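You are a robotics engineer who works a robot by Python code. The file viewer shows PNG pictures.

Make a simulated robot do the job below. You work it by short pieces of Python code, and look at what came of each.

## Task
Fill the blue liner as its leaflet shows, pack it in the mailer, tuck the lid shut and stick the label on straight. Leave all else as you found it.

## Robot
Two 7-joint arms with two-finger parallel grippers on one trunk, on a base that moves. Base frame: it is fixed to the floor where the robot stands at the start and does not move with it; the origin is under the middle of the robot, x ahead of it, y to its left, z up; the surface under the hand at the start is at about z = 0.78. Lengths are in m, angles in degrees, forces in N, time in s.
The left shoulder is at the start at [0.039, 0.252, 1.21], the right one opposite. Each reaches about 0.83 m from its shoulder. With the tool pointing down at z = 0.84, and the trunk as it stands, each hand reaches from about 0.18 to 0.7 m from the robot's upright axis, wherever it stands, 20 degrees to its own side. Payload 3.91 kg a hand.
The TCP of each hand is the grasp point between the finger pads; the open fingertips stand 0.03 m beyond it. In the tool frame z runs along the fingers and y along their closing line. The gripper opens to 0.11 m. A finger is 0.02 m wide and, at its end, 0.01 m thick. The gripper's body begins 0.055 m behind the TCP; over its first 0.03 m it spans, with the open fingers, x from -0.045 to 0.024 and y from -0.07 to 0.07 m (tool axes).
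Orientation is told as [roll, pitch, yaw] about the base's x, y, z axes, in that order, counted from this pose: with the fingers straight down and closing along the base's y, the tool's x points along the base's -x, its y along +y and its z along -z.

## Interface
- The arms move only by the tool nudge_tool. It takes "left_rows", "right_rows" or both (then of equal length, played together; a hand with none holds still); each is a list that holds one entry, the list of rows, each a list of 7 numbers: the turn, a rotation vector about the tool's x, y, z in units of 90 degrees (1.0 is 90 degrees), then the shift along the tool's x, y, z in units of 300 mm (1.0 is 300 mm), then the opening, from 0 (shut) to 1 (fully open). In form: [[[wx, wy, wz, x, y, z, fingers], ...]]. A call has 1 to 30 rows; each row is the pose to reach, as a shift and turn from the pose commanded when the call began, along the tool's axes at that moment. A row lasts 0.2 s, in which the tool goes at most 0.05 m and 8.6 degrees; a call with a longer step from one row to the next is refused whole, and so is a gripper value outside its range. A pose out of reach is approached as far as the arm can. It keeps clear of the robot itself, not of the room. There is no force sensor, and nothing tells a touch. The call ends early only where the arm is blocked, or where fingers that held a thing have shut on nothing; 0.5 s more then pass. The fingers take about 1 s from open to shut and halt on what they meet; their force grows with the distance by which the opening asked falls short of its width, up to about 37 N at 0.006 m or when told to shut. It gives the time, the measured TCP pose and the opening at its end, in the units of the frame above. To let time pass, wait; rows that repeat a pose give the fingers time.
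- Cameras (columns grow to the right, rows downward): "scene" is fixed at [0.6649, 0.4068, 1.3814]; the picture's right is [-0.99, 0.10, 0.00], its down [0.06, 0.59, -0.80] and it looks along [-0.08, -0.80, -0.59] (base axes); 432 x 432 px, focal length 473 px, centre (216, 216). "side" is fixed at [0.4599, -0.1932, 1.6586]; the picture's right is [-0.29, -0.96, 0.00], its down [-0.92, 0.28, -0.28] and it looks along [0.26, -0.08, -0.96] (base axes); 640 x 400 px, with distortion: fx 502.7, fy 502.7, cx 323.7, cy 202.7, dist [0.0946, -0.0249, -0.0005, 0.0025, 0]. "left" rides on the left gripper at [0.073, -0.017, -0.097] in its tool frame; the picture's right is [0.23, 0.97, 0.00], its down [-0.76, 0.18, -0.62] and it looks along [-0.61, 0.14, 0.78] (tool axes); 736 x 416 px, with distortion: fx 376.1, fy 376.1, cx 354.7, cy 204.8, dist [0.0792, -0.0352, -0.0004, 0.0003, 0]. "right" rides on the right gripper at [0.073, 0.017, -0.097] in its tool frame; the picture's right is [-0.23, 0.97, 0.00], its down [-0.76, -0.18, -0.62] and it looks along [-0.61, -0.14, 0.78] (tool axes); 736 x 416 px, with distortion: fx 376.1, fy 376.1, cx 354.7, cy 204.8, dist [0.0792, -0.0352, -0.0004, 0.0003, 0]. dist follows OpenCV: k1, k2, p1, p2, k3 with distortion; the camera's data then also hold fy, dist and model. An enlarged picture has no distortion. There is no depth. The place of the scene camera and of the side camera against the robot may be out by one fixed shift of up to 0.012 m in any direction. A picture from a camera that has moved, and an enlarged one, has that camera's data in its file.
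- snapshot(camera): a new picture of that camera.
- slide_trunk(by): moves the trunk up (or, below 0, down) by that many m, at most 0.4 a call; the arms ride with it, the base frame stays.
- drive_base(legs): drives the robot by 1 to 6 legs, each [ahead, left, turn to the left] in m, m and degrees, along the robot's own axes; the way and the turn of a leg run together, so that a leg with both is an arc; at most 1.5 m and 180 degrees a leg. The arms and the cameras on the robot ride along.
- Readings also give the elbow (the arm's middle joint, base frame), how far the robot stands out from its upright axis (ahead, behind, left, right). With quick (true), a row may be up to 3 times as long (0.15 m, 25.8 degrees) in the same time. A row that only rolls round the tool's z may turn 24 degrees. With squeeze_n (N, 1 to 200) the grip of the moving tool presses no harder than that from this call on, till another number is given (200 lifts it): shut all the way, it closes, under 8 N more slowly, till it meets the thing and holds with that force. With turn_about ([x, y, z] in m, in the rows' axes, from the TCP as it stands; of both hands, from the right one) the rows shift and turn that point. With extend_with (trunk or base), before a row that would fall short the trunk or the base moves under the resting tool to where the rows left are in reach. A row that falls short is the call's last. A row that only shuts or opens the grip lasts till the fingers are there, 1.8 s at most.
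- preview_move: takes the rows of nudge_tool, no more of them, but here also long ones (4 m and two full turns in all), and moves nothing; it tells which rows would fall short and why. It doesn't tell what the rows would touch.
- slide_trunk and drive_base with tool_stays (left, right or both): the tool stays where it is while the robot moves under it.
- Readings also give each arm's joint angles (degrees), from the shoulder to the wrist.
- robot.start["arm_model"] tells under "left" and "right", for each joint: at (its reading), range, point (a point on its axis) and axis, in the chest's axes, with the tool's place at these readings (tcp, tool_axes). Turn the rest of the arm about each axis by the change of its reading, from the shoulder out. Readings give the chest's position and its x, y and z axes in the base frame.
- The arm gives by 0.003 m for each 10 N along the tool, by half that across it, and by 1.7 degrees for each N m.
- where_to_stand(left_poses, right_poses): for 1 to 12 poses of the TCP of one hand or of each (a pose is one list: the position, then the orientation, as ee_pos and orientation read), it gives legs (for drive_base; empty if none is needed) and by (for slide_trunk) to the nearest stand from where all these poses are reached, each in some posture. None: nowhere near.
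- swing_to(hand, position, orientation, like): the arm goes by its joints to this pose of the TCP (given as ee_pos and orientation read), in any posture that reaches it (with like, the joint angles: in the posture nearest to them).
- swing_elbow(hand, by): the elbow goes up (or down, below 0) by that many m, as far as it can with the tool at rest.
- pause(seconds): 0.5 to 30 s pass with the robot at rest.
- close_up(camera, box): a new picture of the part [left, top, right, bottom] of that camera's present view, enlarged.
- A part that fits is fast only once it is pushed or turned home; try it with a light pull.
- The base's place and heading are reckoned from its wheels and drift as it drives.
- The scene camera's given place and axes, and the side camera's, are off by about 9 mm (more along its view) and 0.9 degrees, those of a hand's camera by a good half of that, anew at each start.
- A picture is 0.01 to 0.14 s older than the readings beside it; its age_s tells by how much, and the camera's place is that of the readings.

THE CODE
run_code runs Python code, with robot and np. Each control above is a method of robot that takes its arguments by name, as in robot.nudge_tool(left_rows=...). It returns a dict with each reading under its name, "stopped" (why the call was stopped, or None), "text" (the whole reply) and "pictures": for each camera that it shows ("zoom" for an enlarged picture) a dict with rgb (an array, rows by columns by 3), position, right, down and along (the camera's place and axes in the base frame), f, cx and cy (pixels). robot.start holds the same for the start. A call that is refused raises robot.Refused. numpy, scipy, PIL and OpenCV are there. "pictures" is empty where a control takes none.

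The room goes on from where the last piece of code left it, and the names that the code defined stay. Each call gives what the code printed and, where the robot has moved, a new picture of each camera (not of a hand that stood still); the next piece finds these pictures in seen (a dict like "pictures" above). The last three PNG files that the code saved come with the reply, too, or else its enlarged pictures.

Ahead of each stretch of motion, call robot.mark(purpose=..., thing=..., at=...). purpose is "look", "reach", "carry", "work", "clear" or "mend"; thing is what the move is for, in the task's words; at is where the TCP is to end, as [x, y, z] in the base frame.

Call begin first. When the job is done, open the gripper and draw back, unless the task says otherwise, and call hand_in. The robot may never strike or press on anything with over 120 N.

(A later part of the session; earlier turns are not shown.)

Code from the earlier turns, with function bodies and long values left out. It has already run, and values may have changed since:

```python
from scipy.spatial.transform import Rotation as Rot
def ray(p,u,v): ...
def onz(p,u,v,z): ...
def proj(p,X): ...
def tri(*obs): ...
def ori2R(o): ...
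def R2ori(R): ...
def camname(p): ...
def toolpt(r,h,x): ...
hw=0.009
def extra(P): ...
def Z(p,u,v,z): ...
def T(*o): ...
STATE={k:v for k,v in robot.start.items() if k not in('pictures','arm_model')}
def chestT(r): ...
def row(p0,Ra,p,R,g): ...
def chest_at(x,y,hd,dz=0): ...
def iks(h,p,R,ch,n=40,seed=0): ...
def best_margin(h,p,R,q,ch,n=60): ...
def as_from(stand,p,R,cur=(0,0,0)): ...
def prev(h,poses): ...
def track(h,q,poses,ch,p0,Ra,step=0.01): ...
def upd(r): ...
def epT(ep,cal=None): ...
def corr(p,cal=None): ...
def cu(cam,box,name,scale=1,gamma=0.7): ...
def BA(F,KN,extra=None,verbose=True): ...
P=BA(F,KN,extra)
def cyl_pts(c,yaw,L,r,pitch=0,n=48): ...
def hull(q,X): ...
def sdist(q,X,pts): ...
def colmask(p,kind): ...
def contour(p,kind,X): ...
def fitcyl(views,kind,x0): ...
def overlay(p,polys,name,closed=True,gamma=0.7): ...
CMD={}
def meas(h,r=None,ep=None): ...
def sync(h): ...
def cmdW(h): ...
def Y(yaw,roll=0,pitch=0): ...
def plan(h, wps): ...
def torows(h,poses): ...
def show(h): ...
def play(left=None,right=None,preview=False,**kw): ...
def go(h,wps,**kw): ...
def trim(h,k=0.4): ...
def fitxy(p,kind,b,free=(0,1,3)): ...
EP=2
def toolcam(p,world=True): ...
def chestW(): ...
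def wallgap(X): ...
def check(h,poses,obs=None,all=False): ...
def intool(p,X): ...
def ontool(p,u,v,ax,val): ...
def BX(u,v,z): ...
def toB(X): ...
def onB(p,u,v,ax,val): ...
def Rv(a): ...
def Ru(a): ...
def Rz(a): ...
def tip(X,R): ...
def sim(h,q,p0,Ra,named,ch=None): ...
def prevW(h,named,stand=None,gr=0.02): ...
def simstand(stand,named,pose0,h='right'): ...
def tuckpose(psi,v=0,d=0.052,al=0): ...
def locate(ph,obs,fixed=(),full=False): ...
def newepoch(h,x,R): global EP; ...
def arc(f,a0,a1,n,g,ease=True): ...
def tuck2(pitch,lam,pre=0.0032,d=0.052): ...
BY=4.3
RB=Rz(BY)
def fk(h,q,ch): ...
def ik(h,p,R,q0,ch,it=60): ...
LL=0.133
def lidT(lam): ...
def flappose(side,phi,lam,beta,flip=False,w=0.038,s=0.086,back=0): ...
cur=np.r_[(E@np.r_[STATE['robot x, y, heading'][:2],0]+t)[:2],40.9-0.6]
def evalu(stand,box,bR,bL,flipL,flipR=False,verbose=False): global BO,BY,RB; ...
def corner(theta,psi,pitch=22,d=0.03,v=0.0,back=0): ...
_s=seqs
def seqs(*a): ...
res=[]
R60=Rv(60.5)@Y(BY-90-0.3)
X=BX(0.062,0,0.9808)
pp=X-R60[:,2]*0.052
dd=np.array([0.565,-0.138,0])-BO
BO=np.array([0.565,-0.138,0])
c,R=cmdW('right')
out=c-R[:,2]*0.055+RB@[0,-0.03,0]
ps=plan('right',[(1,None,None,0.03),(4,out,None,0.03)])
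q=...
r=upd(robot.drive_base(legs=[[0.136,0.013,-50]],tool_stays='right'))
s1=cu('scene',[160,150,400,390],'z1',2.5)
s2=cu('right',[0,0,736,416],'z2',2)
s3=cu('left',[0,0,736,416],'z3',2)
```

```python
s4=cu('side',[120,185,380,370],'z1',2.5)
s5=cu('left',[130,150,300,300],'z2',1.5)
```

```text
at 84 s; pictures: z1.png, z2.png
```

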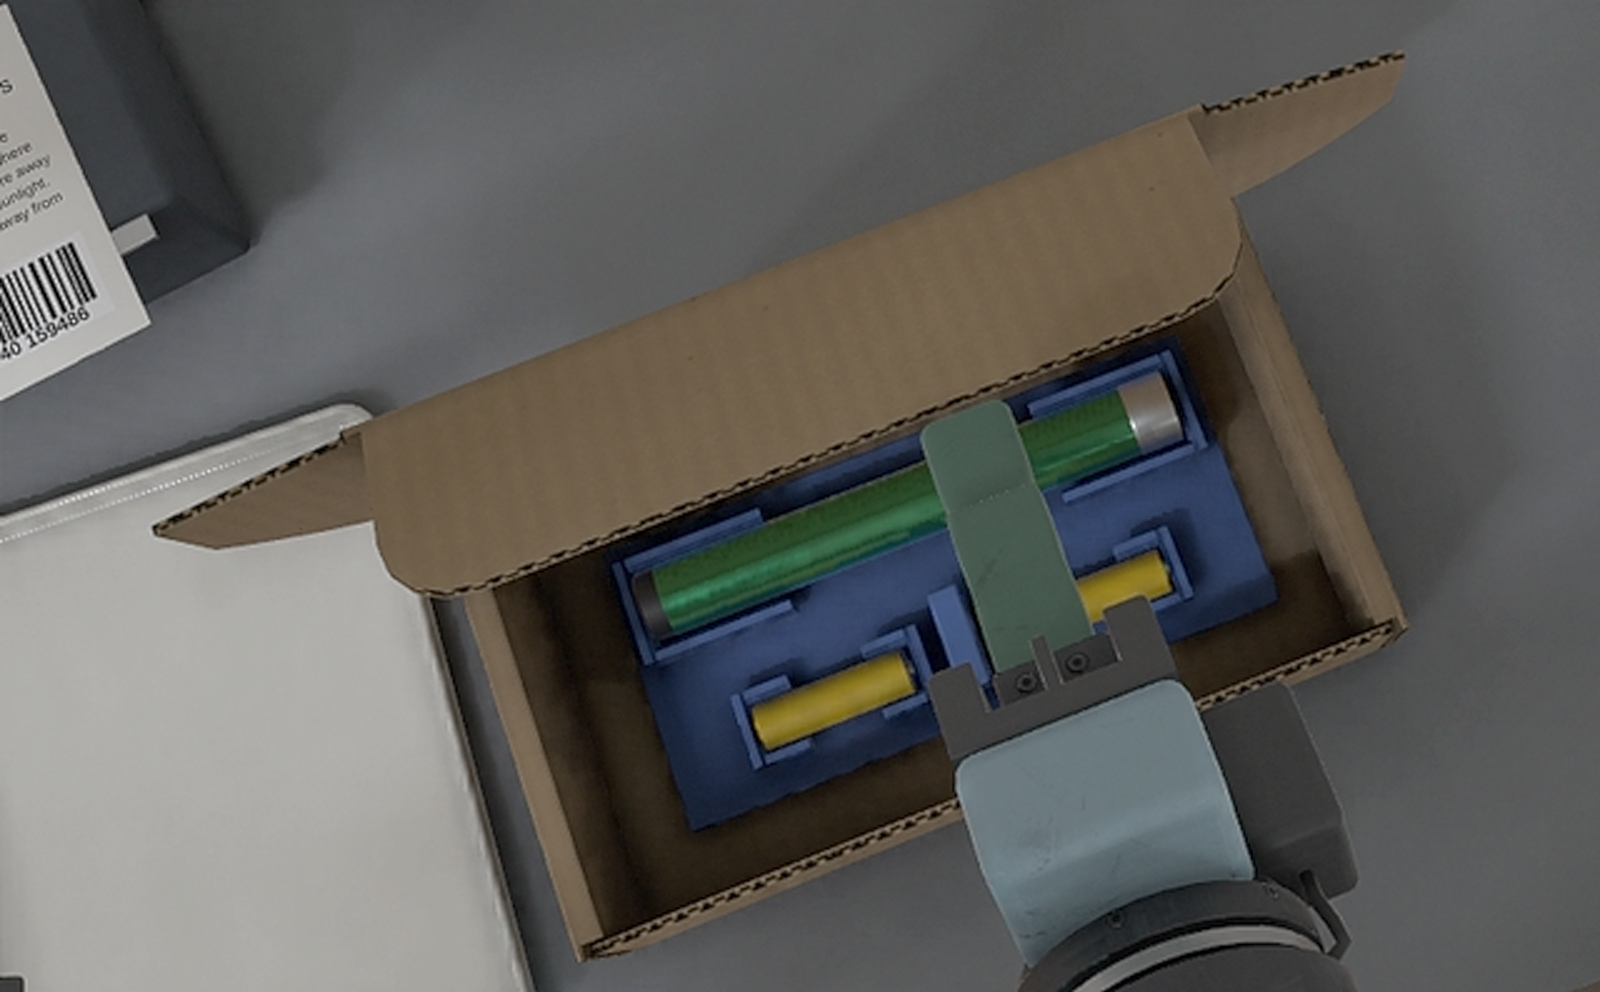

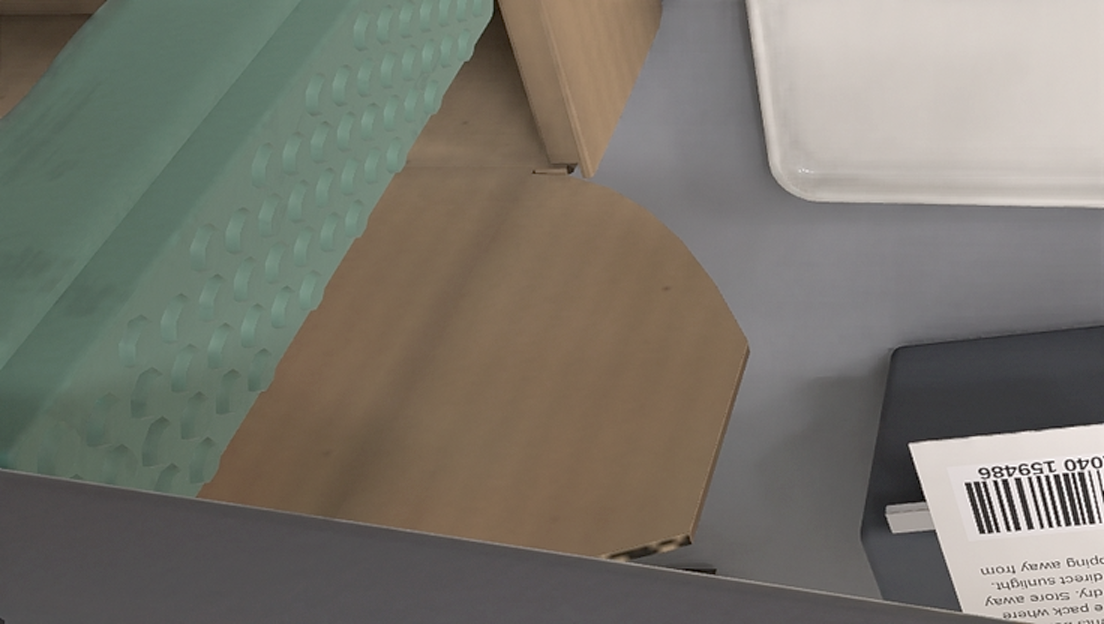

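```python
Q={}
for n,o in {'FLt':[(s1,645,831),(s4,580,962)],'Ld':[(s1,251,779),(s4,154,529)],'Rd':[(s1,85,97),(s4,1403,55)],'cL':[(s1,219,534),(s4,357,425)],'cR':[(s1,107,116),(s4,1186,111)],'but':[(s1,252,624),(s3,130,257)][:1]*1+[(s1,252,624)],'tipL':[(s1,391,398),(s4,422,593)],'linNR':[(s1,388,518),(s4,1278,602)]}.items():
    if n=='but': continue
    Q[n],e=T(*o);print(n,Q[n],e)
Q['FRt']=Z(s4,1409,627,.849);Q['BLt']=Z(s1,201,902,.849);print(Q['FRt'],Z(s1,437,349,.849),Q['BLt'])
ql,xl,Rl=locate(s3,[(614,513,P['labNR']),(765,499,P['labNL']),(365,41,Q['FLt']),(461,387,Q['BLt']),(506,563,Q['Ld'])],[(s1,738,651,[-hw,-.055,.03])])
g=.015
qr,xr,Rr=locate(s2,[(266,598,Q['FRt']),(750,483,Q['Rd']),(188,451,Q['linNR'])],[(s1,350,102,[hw,g,.03])])
newepoch('left',xl,Rl)
print(xl,R2ori(Rl),xr,R2ori(Rr),meas('right')[0])
t,E=epT(EP);CMD['right']=(E.T@(xr-t),E.T@Rr)
dv=Q['Ld']-Q['Rd'];dv2=Q['FLt']-Q['FRt'];print(np.degrees(np.arctan2(-dv[0],dv[1])),np.degrees(np.arctan2(-dv2[0],dv2[1])))
BY=float(np.degrees(np.arctan2(-dv[0],dv[1])));RB=Rz(BY);BO=((Q['FLt']+Q['FRt'])/2+RB@[0.0693,0,0])*[1,1,0];print(BO,BY)
for n in Q: print(n,toB(Q[n]))
def onplane(q,u,v,p0,n):
    o,d=ray(q,u,v);return o+d*((p0-o)@n)/(d@n)
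nn=Rv(3.5)@RB[:,0]
print([toB(onplane(corr(s5)|{k:ql[k] for k in('position','right','down','along')},u,v,BX(0.0675,0,.849),nn))[1:].round(4).tolist() for u,v in[(535,173),(585,178),(635,201),(683,243),(722,295),(748,350),(692,538),(520,200),(360,460),(460,168)]])
```

```text
FLt [ 0.4847 -0.0184  0.8505] [0.0, 0.0]
Ld [0.6158 0.0373 0.9552] [0.0003, 0.0003]
Rd [ 0.6406 -0.3061  0.9542] [0.0004, 0.0004]
cL [ 0.6187 -0.0247  0.9835] [0.0014, 0.0014]
cR [ 0.6352 -0.2439  0.9833] [0.0007, 0.0007]
tipL [ 0.5695 -0.0387  1.0152] [0.0003, 0.0003]
linNR [ 0.5261 -0.2393  0.7859] [0.0002, 0.0002]
[ 0.5034 -0.2701  0.849 ] [ 0.5036 -0.269   0.849 ] [ 0.6248 -0.0078  0.849 ]
d [3.7818 8.6609 0.5601] [-0.1074 -0.1227  1.2806] res [ 1.4  0.7  0.6  1.2 -2.5  0.5 -0.9 -1.1 -0.7  0.2 -0.4 -2.2]
d [ 6.6385  9.7305 -1.371 ] [-0.0137  0.2239  0.4818] res [ 0.4  0.6 -0.1 -0.9 -1.2  0.9  1.  -0.3]
[0.0018 0.001  0.     0.     0.     0.0062] [-0.0047  0.0008  0.      0.      0.     -0.0108]
[0.4953 0.0975 1.0247] [-0.1899 -0.0461 -9.8468] [ 0.5286 -0.1717  1.0361] [ 60.4229   0.3146 -86.6292] [ 0.5309 -0.1723  1.0378]
4.122501292046796 4.244257848247416
[ 0.5632 -0.1393  0.    ] 4.122501292046796
FLt [-0.0696  0.1262  0.8505]
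Ld [0.0652 0.1724 0.9552]
Rd [ 0.0652 -0.172   0.9542]
cL [0.0636 0.1102 0.9835]
cR [ 0.0643 -0.1096  0.9833]
tipL [0.0136 0.0998 1.0152]
linNR [-0.0442 -0.0972  0.7859]
FRt [-0.069  -0.1262  0.849 ]
BLt [0.0709 0.1267 0.849 ]
[[0.1165, 0.8521], [0.1278, 0.8542], [0.1408, 0.863], [0.1545, 0.8781], [0.166, 0.8951], [0.1744, 0.9115], [0.1752, 0.9576], [0.1166, 0.8624], [0.1151, 0.9397], [0.0996, 0.8499]]
at 84 s; pictures: none, as the robot has not moved
```

```python
def handboxes(h,g):
    s=1 if h=='right' else -1;B=[]
    for sg in(1,-1):
        B+=[('tip',[0,sg*(g/2+.005),.02],[.01,.005,.01]),('fing',[0,sg*(g/2+.007),-.0165],[.011,.007,.0265]),('carr',[0,sg*(g/2+.008),-.055],[.014,.008,.012])]
    return B+[('body',[0,0,-.08],[.024,.056,.025]),('dark',[-.034,0,-.09],[.011,.019,.022]),('flange',[0,0,-.13],[.035,.035,.028]),('wrist',[0,0,-.19],[.045,.045,.04]),('cam',[.083,.017*s,-.11],[.019,.015,.019])]
def handgap(h,p,R,g,pts,skip=()):
    X=(pts-p)@R;best=(1,'')
    for n,c,e in handboxes(h,g):
        if n in skip: continue
        d=np.abs(X-c)-e;d=(np.linalg.norm(np.maximum(d,0),axis=1)+np.minimum(d.max(1),0)).min()
        if d<best[0]: best=(round(float(d),3),n)
    return best
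def lidpts(lam,psi,phi,parts='ltfb'):
    H,Rl=lidT(lam);o=[];vs=np.linspace(-.111,.111,45)
    if 'l' in parts: o+=[[0,v,s] for v in vs for s in np.linspace(0,LL,20)]
    if 't' in parts: o+=[[-d*np.sin(np.radians(psi)),v,LL+d*np.cos(np.radians(psi))] for v in vs for d in np.linspace(0,.059,12) if np.hypot(max(0,abs(v)-.091),max(0,d-.039))<=.0201]
    if 'f' in parts: o+=[[-w*np.sin(np.radians(phi)),sg*(.114+w*np.cos(np.radians(phi))),s] for sg in(1,-1) for w in np.linspace(0,.058,12) for s in np.linspace(.002+.06*(w/.058)**2,.125-.32*w,16)]
    o=H+np.array(o).reshape(-1,3)@Rl.T
    if 'b' in parts: o=np.r_[o,[BX(u,v,z) for z in(.849,.83,.81) for u,v in[(a,v) for a in(-.069,.069) for v in np.linspace(-.125,.125,50)]+[(u,a) for a in(-.125,-.118,.118,.125) for u in np.linspace(-.069,.069,28)]]]
    return o
FR=lambda phi,lam,back=0: flappose(-1,phi,lam,29,w=0.041,back=back)
FL=lambda phi,lam,back=0: flappose(1,phi,lam,29,w=0.041,back=back)
pr=plan('right',[(9,*tip(BX(0.012,-0.15,1.015),Rv(30)@Ru(12)@Y(BY-90)),0.028),(9,*FR(0,2.3,0.04),0.026)])
pl=plan('left',[(18,*FL(0,2.3,0.04),0.026)])
O=lidpts(2.3,55,0)
print(min(handgap('right',*x,O) for x in pr),min(handgap('left',*x,O) for x in pl))
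for phi,lam in[(0,2),(30,2),(60,2),(93,2),(93,25),(90,46)]:
    O=lidpts(lam,55,phi,'ltb');print(phi,lam,handgap('right',*FR(phi,lam),.003,O),handgap('left',*FL(phi,lam),.003,O))
rest=[(0,2.3),(30,2.3),(60,2.3),(93,2.3),(93,25),(91,46)]
for h,pp_,Fn in(('right',pr,FR),('left',pl,FL)):
    sim(h,STATE[h+'_joint angles'],*cmdW(h),[('a',x[:2]) for x in pp_[5::6]]+[(str(a),Fn(*a)) for a in rest])
play(left=pl+[(*FL(*a),0) for a in rest],right=pr+[(*FR(*a),0) for a in rest],preview=True)
```

```text
(0.017, 'tip') (0.019, 'tip')
0 2 (0.035, 'tip') (0.035, 'tip')
30 2 (0.035, 'tip') (0.035, 'tip')
60 2 (0.031, 'body') (0.031, 'body')
93 2 (0.011, 'body') (0.011, 'body')
93 25 (0.011, 'body') (0.011, 'body')
90 46 (0.014, 'body') (0.014, 'body')
       a 0.0 [  52   42  -16  112 -128   84  -75] elb [ 0.18 -0.37  1.01] wr [ 0.43 -0.29  1.18] wall 0.104
       a 0.0 [  72   36  -23   76 -114  100  -89] elb [ 0.26 -0.36  1.07] wr [ 0.54 -0.37  1.2 ] wall 0.103
       a 0.006 [ 102   17  -33    5 -119  100 -117] elb [ 0.35 -0.29  1.17] wr [ 0.63 -0.41  1.16] wall 0.062
(0, 2.3) 0.0 [  96   17  -32   11 -118   98 -115] elb [ 0.36 -0.27  1.17] wr [ 0.64 -0.4   1.13] wall 0.079
(30, 2.3) 0.061 [  97   17  -31    5 -115   88  -93] elb [ 0.36 -0.27  1.17] wr [ 0.63 -0.41  1.12] wall 0.061
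(60, 2.3) 0.123 [  97   16  -35    5 -114   79  -65] elb [ 0.36 -0.26  1.17] wr [ 0.64 -0.4   1.11] wall 0.078
(93, 2.3) 0.171 [  98    8  -50    5 -118   70  -20] elb [ 0.38 -0.21  1.17] wr [ 0.67 -0.31  1.12] wall 0.161
(93, 25) 0.235 [ 83  17 -30   5 -91  49 -64] elb [ 0.34 -0.27  1.1 ] wr [ 0.59 -0.41  0.97] wall 0.071
(91, 46) 0.207 [  59   15    9    5  -51   60 -139] elb [ 0.27 -0.26  0.99] wr [ 0.45 -0.37  0.76] wall 0.112
       a 0.0 [ 120   22 -107   96  -73   68  -78] elb [0.47 0.41 1.27] wr [0.55 0.11 1.2 ] wall 0.595
       a 0.0 [ 116   24 -108   89  -71   54  -42] elb [0.47 0.42 1.25] wr [0.59 0.14 1.18] wall 0.618
       a 0.0 [ 116   24 -110   87  -74   45  -19] elb [0.48 0.42 1.25] wr [0.6  0.15 1.16] wall 0.622
(0, 2.3) 0.0 [ 113   20 -112   83  -75   42  -20] elb [0.48 0.39 1.22] wr [0.6  0.13 1.13] wall 0.603
(30, 2.3) 0.0 [ 122   14 -123   96 -105   36   46] elb [0.48 0.37 1.27] wr [0.53 0.1  1.12] wall 0.582
(60, 2.3) 0.0 [ 121    6 -120   97 -115   55   88] elb [0.47 0.31 1.27] wr [0.48 0.04 1.12] wall 0.527
(93, 2.3) 0.0 [ 117   -7 -117   82 -108   73  113] elb [0.45 0.24 1.25] wr [ 0.47 -0.04  1.12] wall 0.445
(93, 25) 0.0 [ 116  -18 -129   89 -126   84  138] elb [0.43 0.19 1.23] wr [ 0.37 -0.05  1.04] wall 0.444
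(91, 46) 0.0 [  96  -20 -131   82 -155  105  138] elb [0.41 0.18 1.13] wr [ 0.32 -0.04  0.94] wall 0.448
left hand would fall short: row 22, 23, 24 (row 22: joint 7 at its end (1 is at the shoulder); short by 0.012 m and 102.0 degrees; another posture of the arm reaches the last pose; with extend_with the robot looks for a place from which the rows are in reach)
right hand would fall short: row 18, 19 (row 18: the arm is stretched; short by 0.005 m and 1.0 degrees; another posture of the arm reaches the last pose; with extend_with the robot looks for a place from which the rows are in reach)
at 84 s; pictures: scene, side
```

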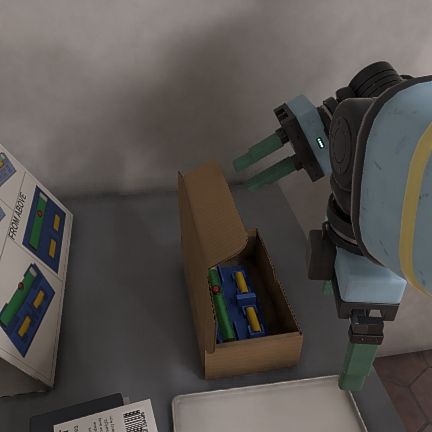

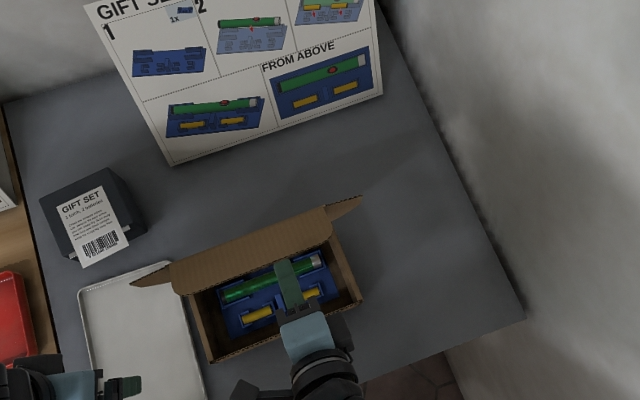

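```python
def FRo(back):
    p,R=FR(0,2.3,back);H,Rl=lidT(2.3);piv=H+Rl@[0,-0.161,0.09];Q_=Rl@Rz(-14)@Rl.T
    return piv+Q_@(p-piv),Q_@R
pr=plan('right',[(9,*tip(BX(0.01,-0.15,1.015),Rz(-7)@Rv(30)@Ru(12)@Y(BY-90)),0.03),(9,*FRo(0.04),0.03)])
O=lidpts(2.3,55,0);print(min(handgap('right',*x,O) for x in pr),handgap('right',*FRo(0),.03,O))
sim('right',STATE['right_joint angles'],*cmdW('right'),[('a',x[:2]) for x in pr[5::6]]+[('in',FRo(0))]+[(str(a),FR(*a)) for a in [(14,2.3)]+rest[1:]])
play(right=pr+[(*FRo(0),0)]+[(*FR(*a),0) for a in [(14,2.3)]+rest[1:]],preview=True)
robot.mark(purpose='reach',thing='lid',at=list(map(float,FRo(0)[0])))
play(left=pl,right=pr)
t1=cu('left',[168,0,568,226],'z1',1.5);t2=cu('right',[168,0,568,226],'z2',1.5)
t3=cu('side',[100,150,400,370],'z3',2)
for p,n in((t1,'Ld'),(t2,'Rd')): print(n,proj(corr(p),Q[n]),toolcam(p)[0]-cmdW(p['cam'])[0])
```

```text
(0.017, 'tip') (0.011, 'tip')
       a 0.0 [  51   40  -16  114 -132   87  -70] elb [ 0.19 -0.37  1.01] wr [ 0.43 -0.28  1.18] wall 0.11
       a 0.0 [  69   35  -20   82 -119  100  -79] elb [ 0.26 -0.35  1.06] wr [ 0.53 -0.36  1.2 ] wall 0.112
       a 0.0 [  85   26  -24   41 -117  103  -90] elb [ 0.32 -0.32  1.11] wr [ 0.61 -0.41  1.16] wall 0.063
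      in 0.0 [  81   24  -24   41 -117   99  -90] elb [ 0.32 -0.31  1.1 ] wr [ 0.62 -0.39  1.13] wall 0.082
(14, 2.3) 0.0 [  78   26  -23   47 -116  100  -87] elb [ 0.31 -0.31  1.08] wr [ 0.6  -0.39  1.13] wall 0.083
(30, 2.3) 0.0 [  68   29  -18   66 -117   97  -65] elb [ 0.27 -0.33  1.04] wr [ 0.56 -0.38  1.12] wall 0.098
(60, 2.3) 0.0 [  55   30  -13   89 -129   92  -28] elb [ 0.23 -0.32  0.99] wr [ 0.51 -0.33  1.12] wall 0.144
(93, 2.3) 0.0 [  49   23  -14  102 -151   95    9] elb [ 0.22 -0.29  0.96] wr [ 0.48 -0.25  1.12] wall 0.186
(93, 25) 0.0 [  26   25   -6  116 -155   65    6] elb [ 0.11 -0.28  0.91] wr [ 0.39 -0.26  1.04] wall 0.201
(91, 46) 0.0 [  12   25   -4  111 -152   26   -3] elb [ 0.03 -0.27  0.91] wr [ 0.34 -0.27  0.94] wall 0.217
every row is in reach
left at [0.6125 0.0551 0.9966] [-2.7 28.8 92.6] err mm [0.  1.4 0.5] deg [ 0.2 -0.1 -0.3] grip 0.0271 elbow [0.4749, 0.4109, 1.2462] q [116.2, 23.7, -110.1, 87.0, -74.1, 45.6, -19.7]
right at [ 0.6382 -0.3219  0.9968] [  2.6  29.4 -98.2] err mm [5.3 1.  1. ] deg [-0.1 -0.   0.4] grip 0.0301 elbow [0.3258, -0.3148, 1.1247] q [87.0, 25.2, -25.7, 36.9, -116.1, 101.6, -91.1]
Ld [483.039  436.6502] [ 0.0014 -0.0004 -0.0017]
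Rd [510.6665 421.3865] [0.0059 0.0019 0.003 ]
at 88 s; pictures: scene, right, left, side, z1.png, z2.png, z3.png
```

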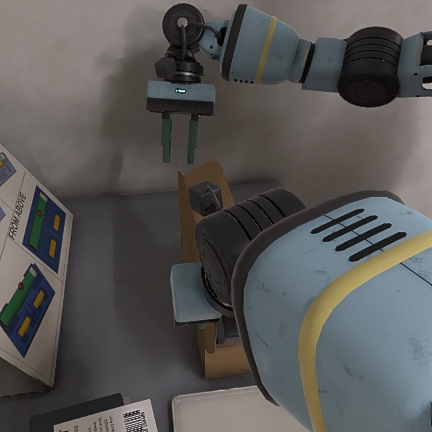

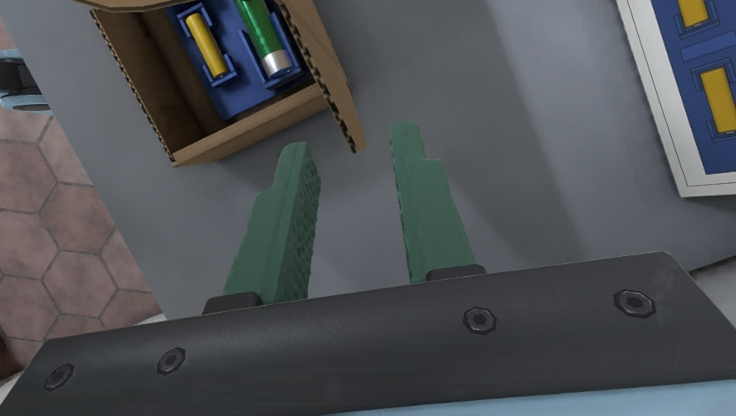

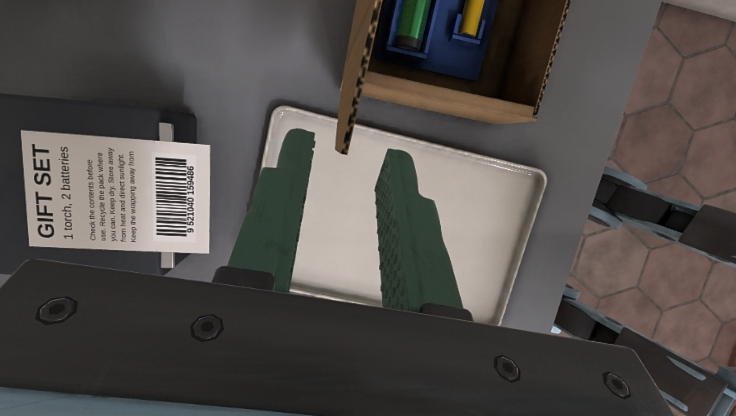

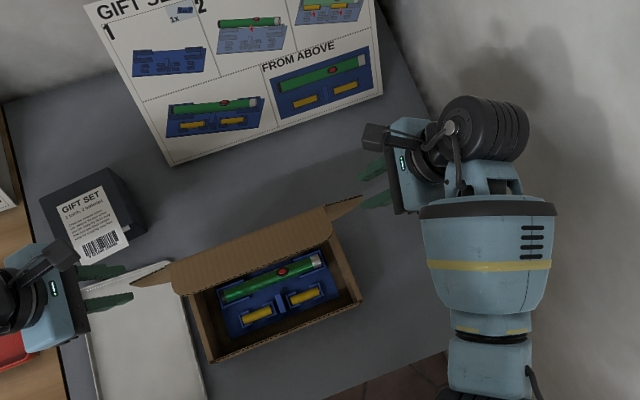

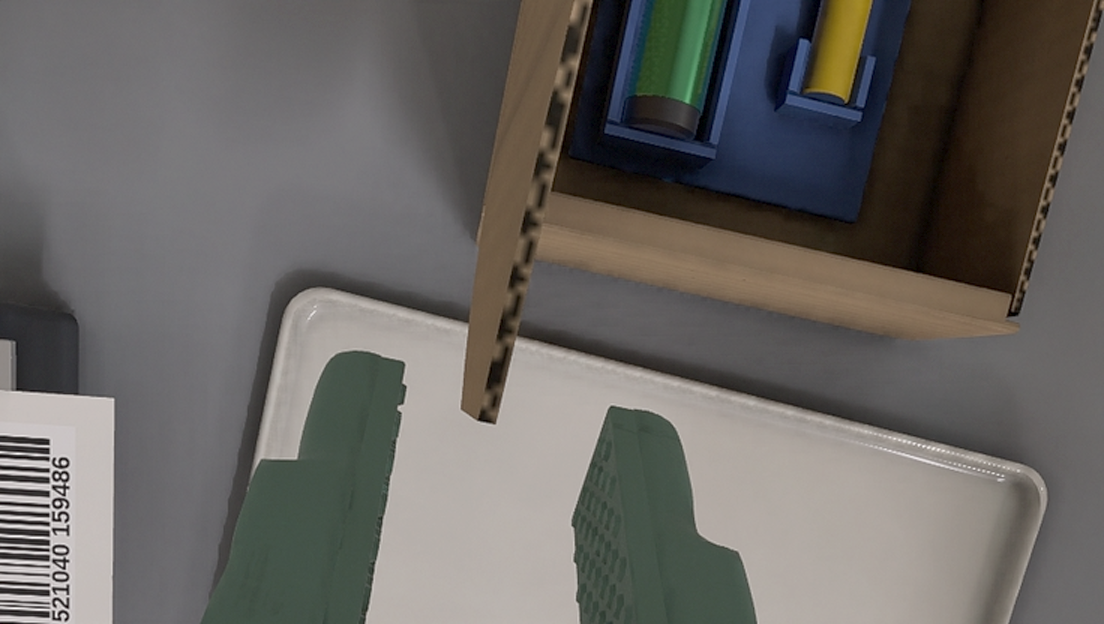

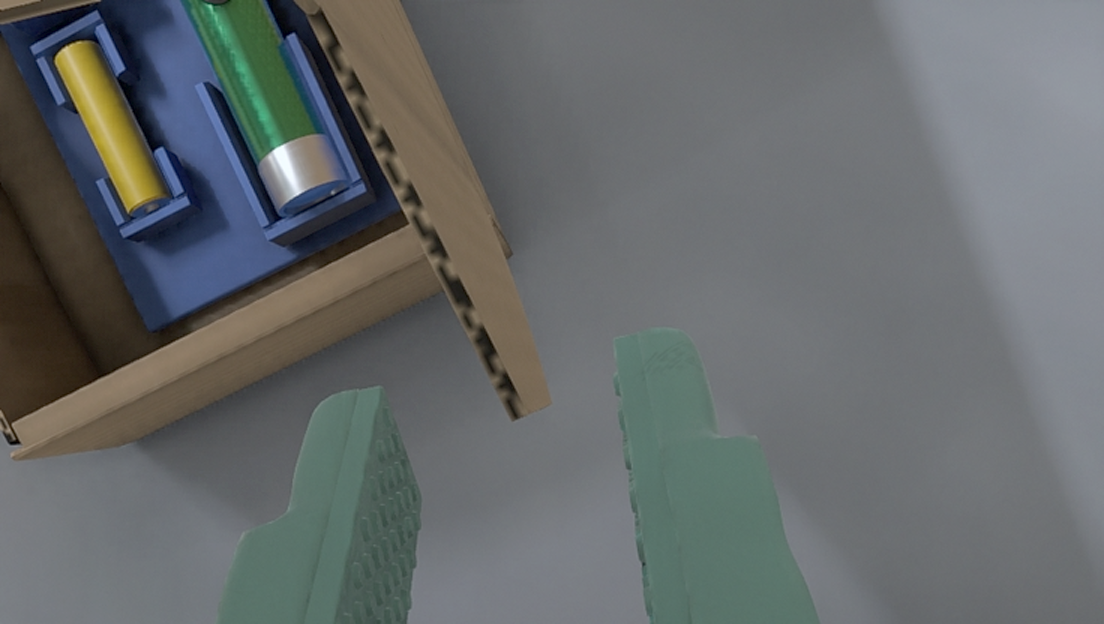

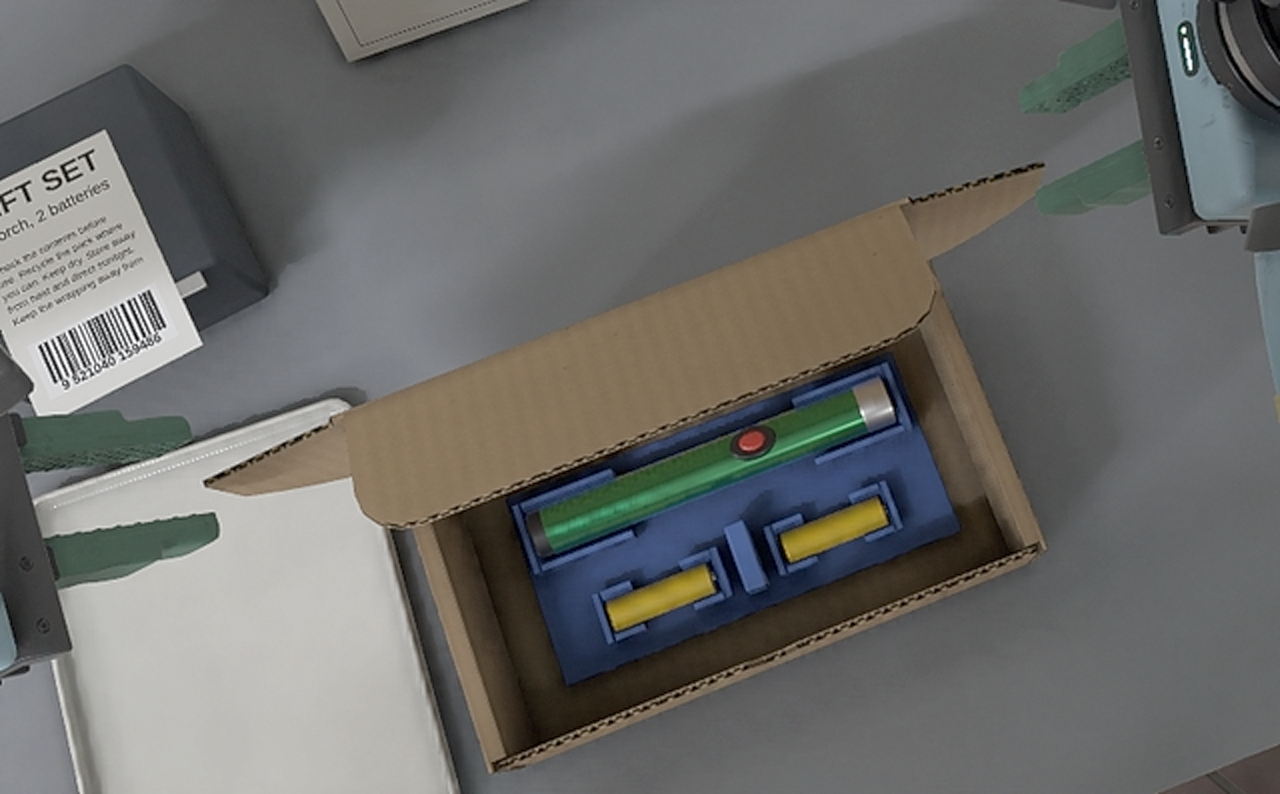

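```python
ql,xl,Rl=locate(t1,[(487,423,Q['Ld']),(1018,329,Q['FLt']),(114,398,P['labNR'])],[(t3,217,513,[hw,.0135,.03])])
qr,xr,Rr=locate(t2,[(518,418,Q['Rd']),(12,458,Q['FRt']),(151,332,Q['linNR'])],[(t3,1037,187,[hw,-.015,.03]),(t3,1025,114,[hw,.015,.03])])
for h,x,R in(('left',xl,Rl),('right',xr,Rr)):
    c,Rc=cmdW(h);print(h,(x-c)*1000,np.degrees(Rot.from_matrix(R@Rc.T).as_rotvec()))
```

```text
d [-1.7887  1.359  -0.1336] [0.1227 0.0207 0.3096] res [-1.9  0.2  1.3  0.8 -1.5  1.4 -2.4 -0.7]
d [-1.4519 -0.5605  0.233 ] [0.0627 0.0513 0.345 ] res [ 0.2 -0.5  1.   0.2 -1.4 -0.3 -0.2  0.5 -0.3 -0.3]
left [-0.373   0.9162 -1.8234] [ 0.2492 -0.0326  0.0636]
right [4.4769 1.3488 3.2308] [ 0.0689 -0.0288  0.7832]
at 88 s; pictures: none, as the robot has not moved
```

```python
def fixcmd(h,dp,dyaw=0):
    c,R=cmdW(h);t,E=epT(EP);CMD[h]=(E.T@(c+np.array(dp)-t),E.T@Rz(dyaw)@R)
fixcmd('left',[0,0.0009,-0.0007]);fixcmd('right',[0.0045,0.0008,0.0017],0.6)
play(left=plan('left',[(4,*FL(0,2.3),0.014),(1,None,None,0)]),right=plan('right',[(4,*FRo(0),0.02)]),squeeze_n=20)
robot.mark(purpose='work',thing='lid',at=list(map(float,FR(93,2.3)[0])))
play(left=plan('left',[(3,*FL(14,2.3),0),(1,None,None,0)]),right=plan('right',[(3,*FR(14,2.3),0.012),(1,None,None,0)]))
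play(left=arc(lambda a:FL(a,2.3),14,94,13,0),right=arc(lambda a:FR(a,2.3),14,94,13,0))
t3=cu('side',[100,150,400,370],'z3',2)
```

```text
left at [0.6161 0.0355 0.9628] [-2.7 28.7 92.6] err mm [0.8 1.  1.7] deg [ 0.3 -0.  -0.3] grip 0.002 elbow [0.4796, 0.3878, 1.2226] q [112.2, 19.7, -110.7, 82.4, -75.7, 43.4, -20.0]
right at [ 0.6367 -0.3033  0.9611] [  2.6  29.4 -98.6] err mm [-1.   0.4  0. ] deg [-0.1 -0.  -0. ] grip 0.0213 elbow [0.3163, -0.3101, 1.095] q [81.5, 24.9, -25.9, 41.7, -115.5, 98.5, -88.7]
left at [0.6029 0.033  0.9622] [ -2.6  29.4 106.6] err mm [0.8 1.2 1.6] deg [ 0.1  0.  -0.3] grip 0.0023 elbow [0.4789, 0.3835, 1.2525] q [118.0, 18.4, -118.9, 90.6, -87.9, 35.7, 10.2]
right at [ 0.6246 -0.3042  0.9608] [  2.4  29.3 -98.5] err mm [-1.6 -1.2  0.2] deg [-0.2  0.2  0.2] grip 0.0021 elbow [0.3049, -0.3189, 1.0828] q [78.4, 26.7, -25.2, 47.2, -114.4, 99.6, -86.6]
left at [ 0.5645 -0.0261  0.9597] [   0.1   31.5 -172.4] err mm [0.2 2.7 0.8] deg [ 0.1 -0.2 -0.6] grip 0.0023 elbow [0.4545, 0.237, 1.2498] q [117.2, -7.2, -116.9, 81.9, -107.9, 73.7, 113.3]
right at [ 0.58   -0.2496  0.9584] [ -0.3  31.7 179.9] err mm [-0.2 -1.2 -0.5] deg [ 0.1 -0.4 -0.1] grip 0.0022 elbow [0.2131, -0.3082, 0.9724] q [50.4, 27.5, -18.2, 102.8, -148.4, 92.3, 13.7]
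at 95 s; pictures: scene, right, left, side, z3.png
```

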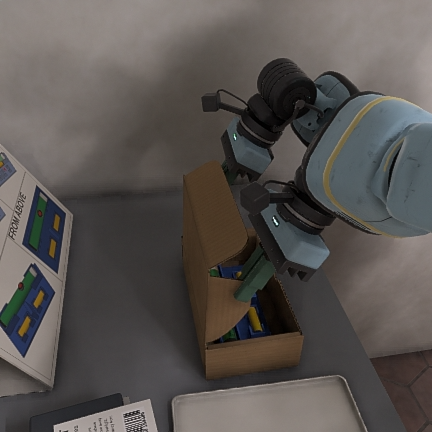

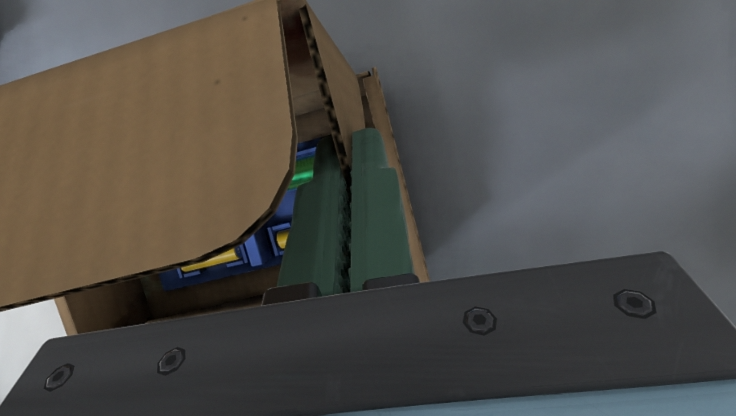

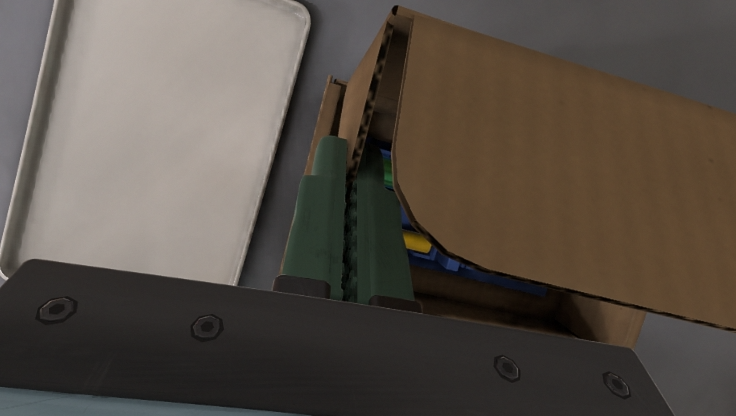

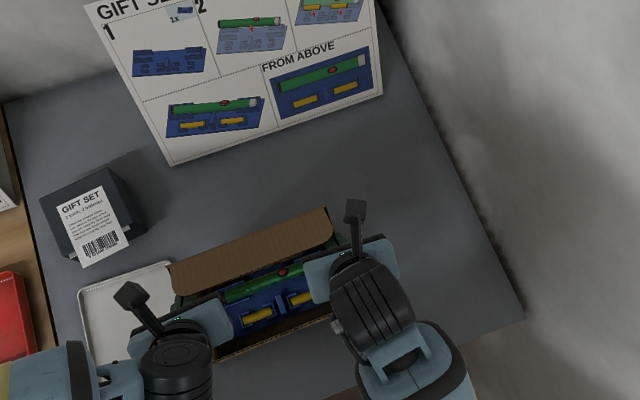

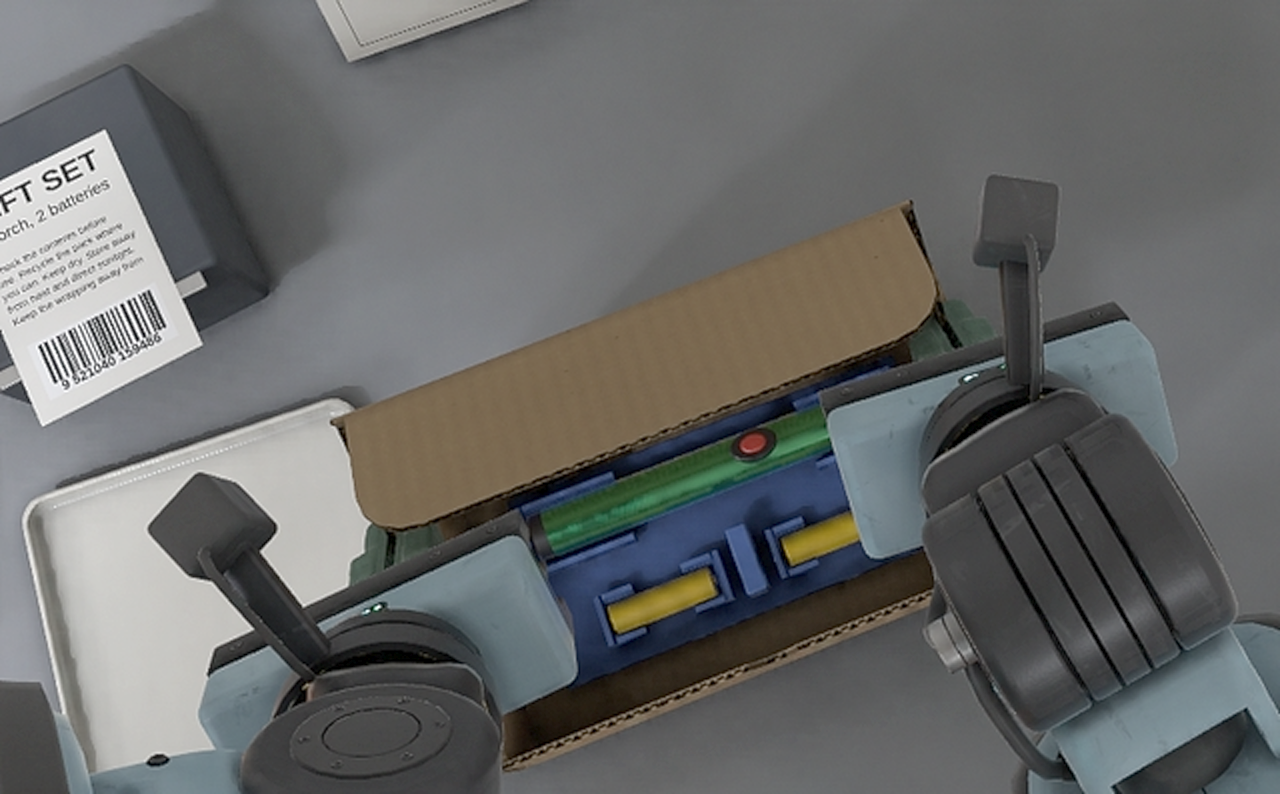

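```python
fl=lambda a:FL(94-3*max(0,(a-30)/16),a);fr=lambda a:FR(94-3*max(0,(a-30)/16),a)
al=arc(fl,2.3,46,9,0);ar=arc(fr,2.3,46,9,0)
s=robot.preview_move(left_rows=[torows('left',al+[(*FL(91,46,0.035),0)])],right_rows=[torows('right',ar+[(*FR(91,46,0.04),0)])])['text'];print(s)
if 'every row' in s or 'row 10 (' in s:
    robot.mark(purpose='work',thing='lid',at=list(map(float,ar[-1][0])))
    play(left=al,right=ar,squeeze_n=30)
u1=cu('scene',[180,190,380,390],'z1',2.5)
u2=cu('side',[130,190,400,385],'z2',2)
```

```text
every row is in reach
left at [ 0.5031 -0.0297  0.8876] [   1.5   75.  -173.5] err mm [-1.8  0.5  0.6] deg [0.3 0.  0.2] grip 0.0019 elbow [0.413, 0.1827, 1.1162] q [93.9, -18.4, -128.5, 82.2, -158.2, 106.9, 134.6]
right at [ 0.5214 -0.2565  0.888 ] [ -3.4  75.3 180. ] err mm [ 0.2 -0.9  1. ] deg [ 0.2 -0.3 -0.2] grip 0.0022 elbow [0.0275, -0.2764, 0.9076] q [11.7, 26.4, -5.2, 110.7, -154.2, 24.7, 1.0]
at 98 s; pictures: scene, right, left, side, z1.png, z2.png
```

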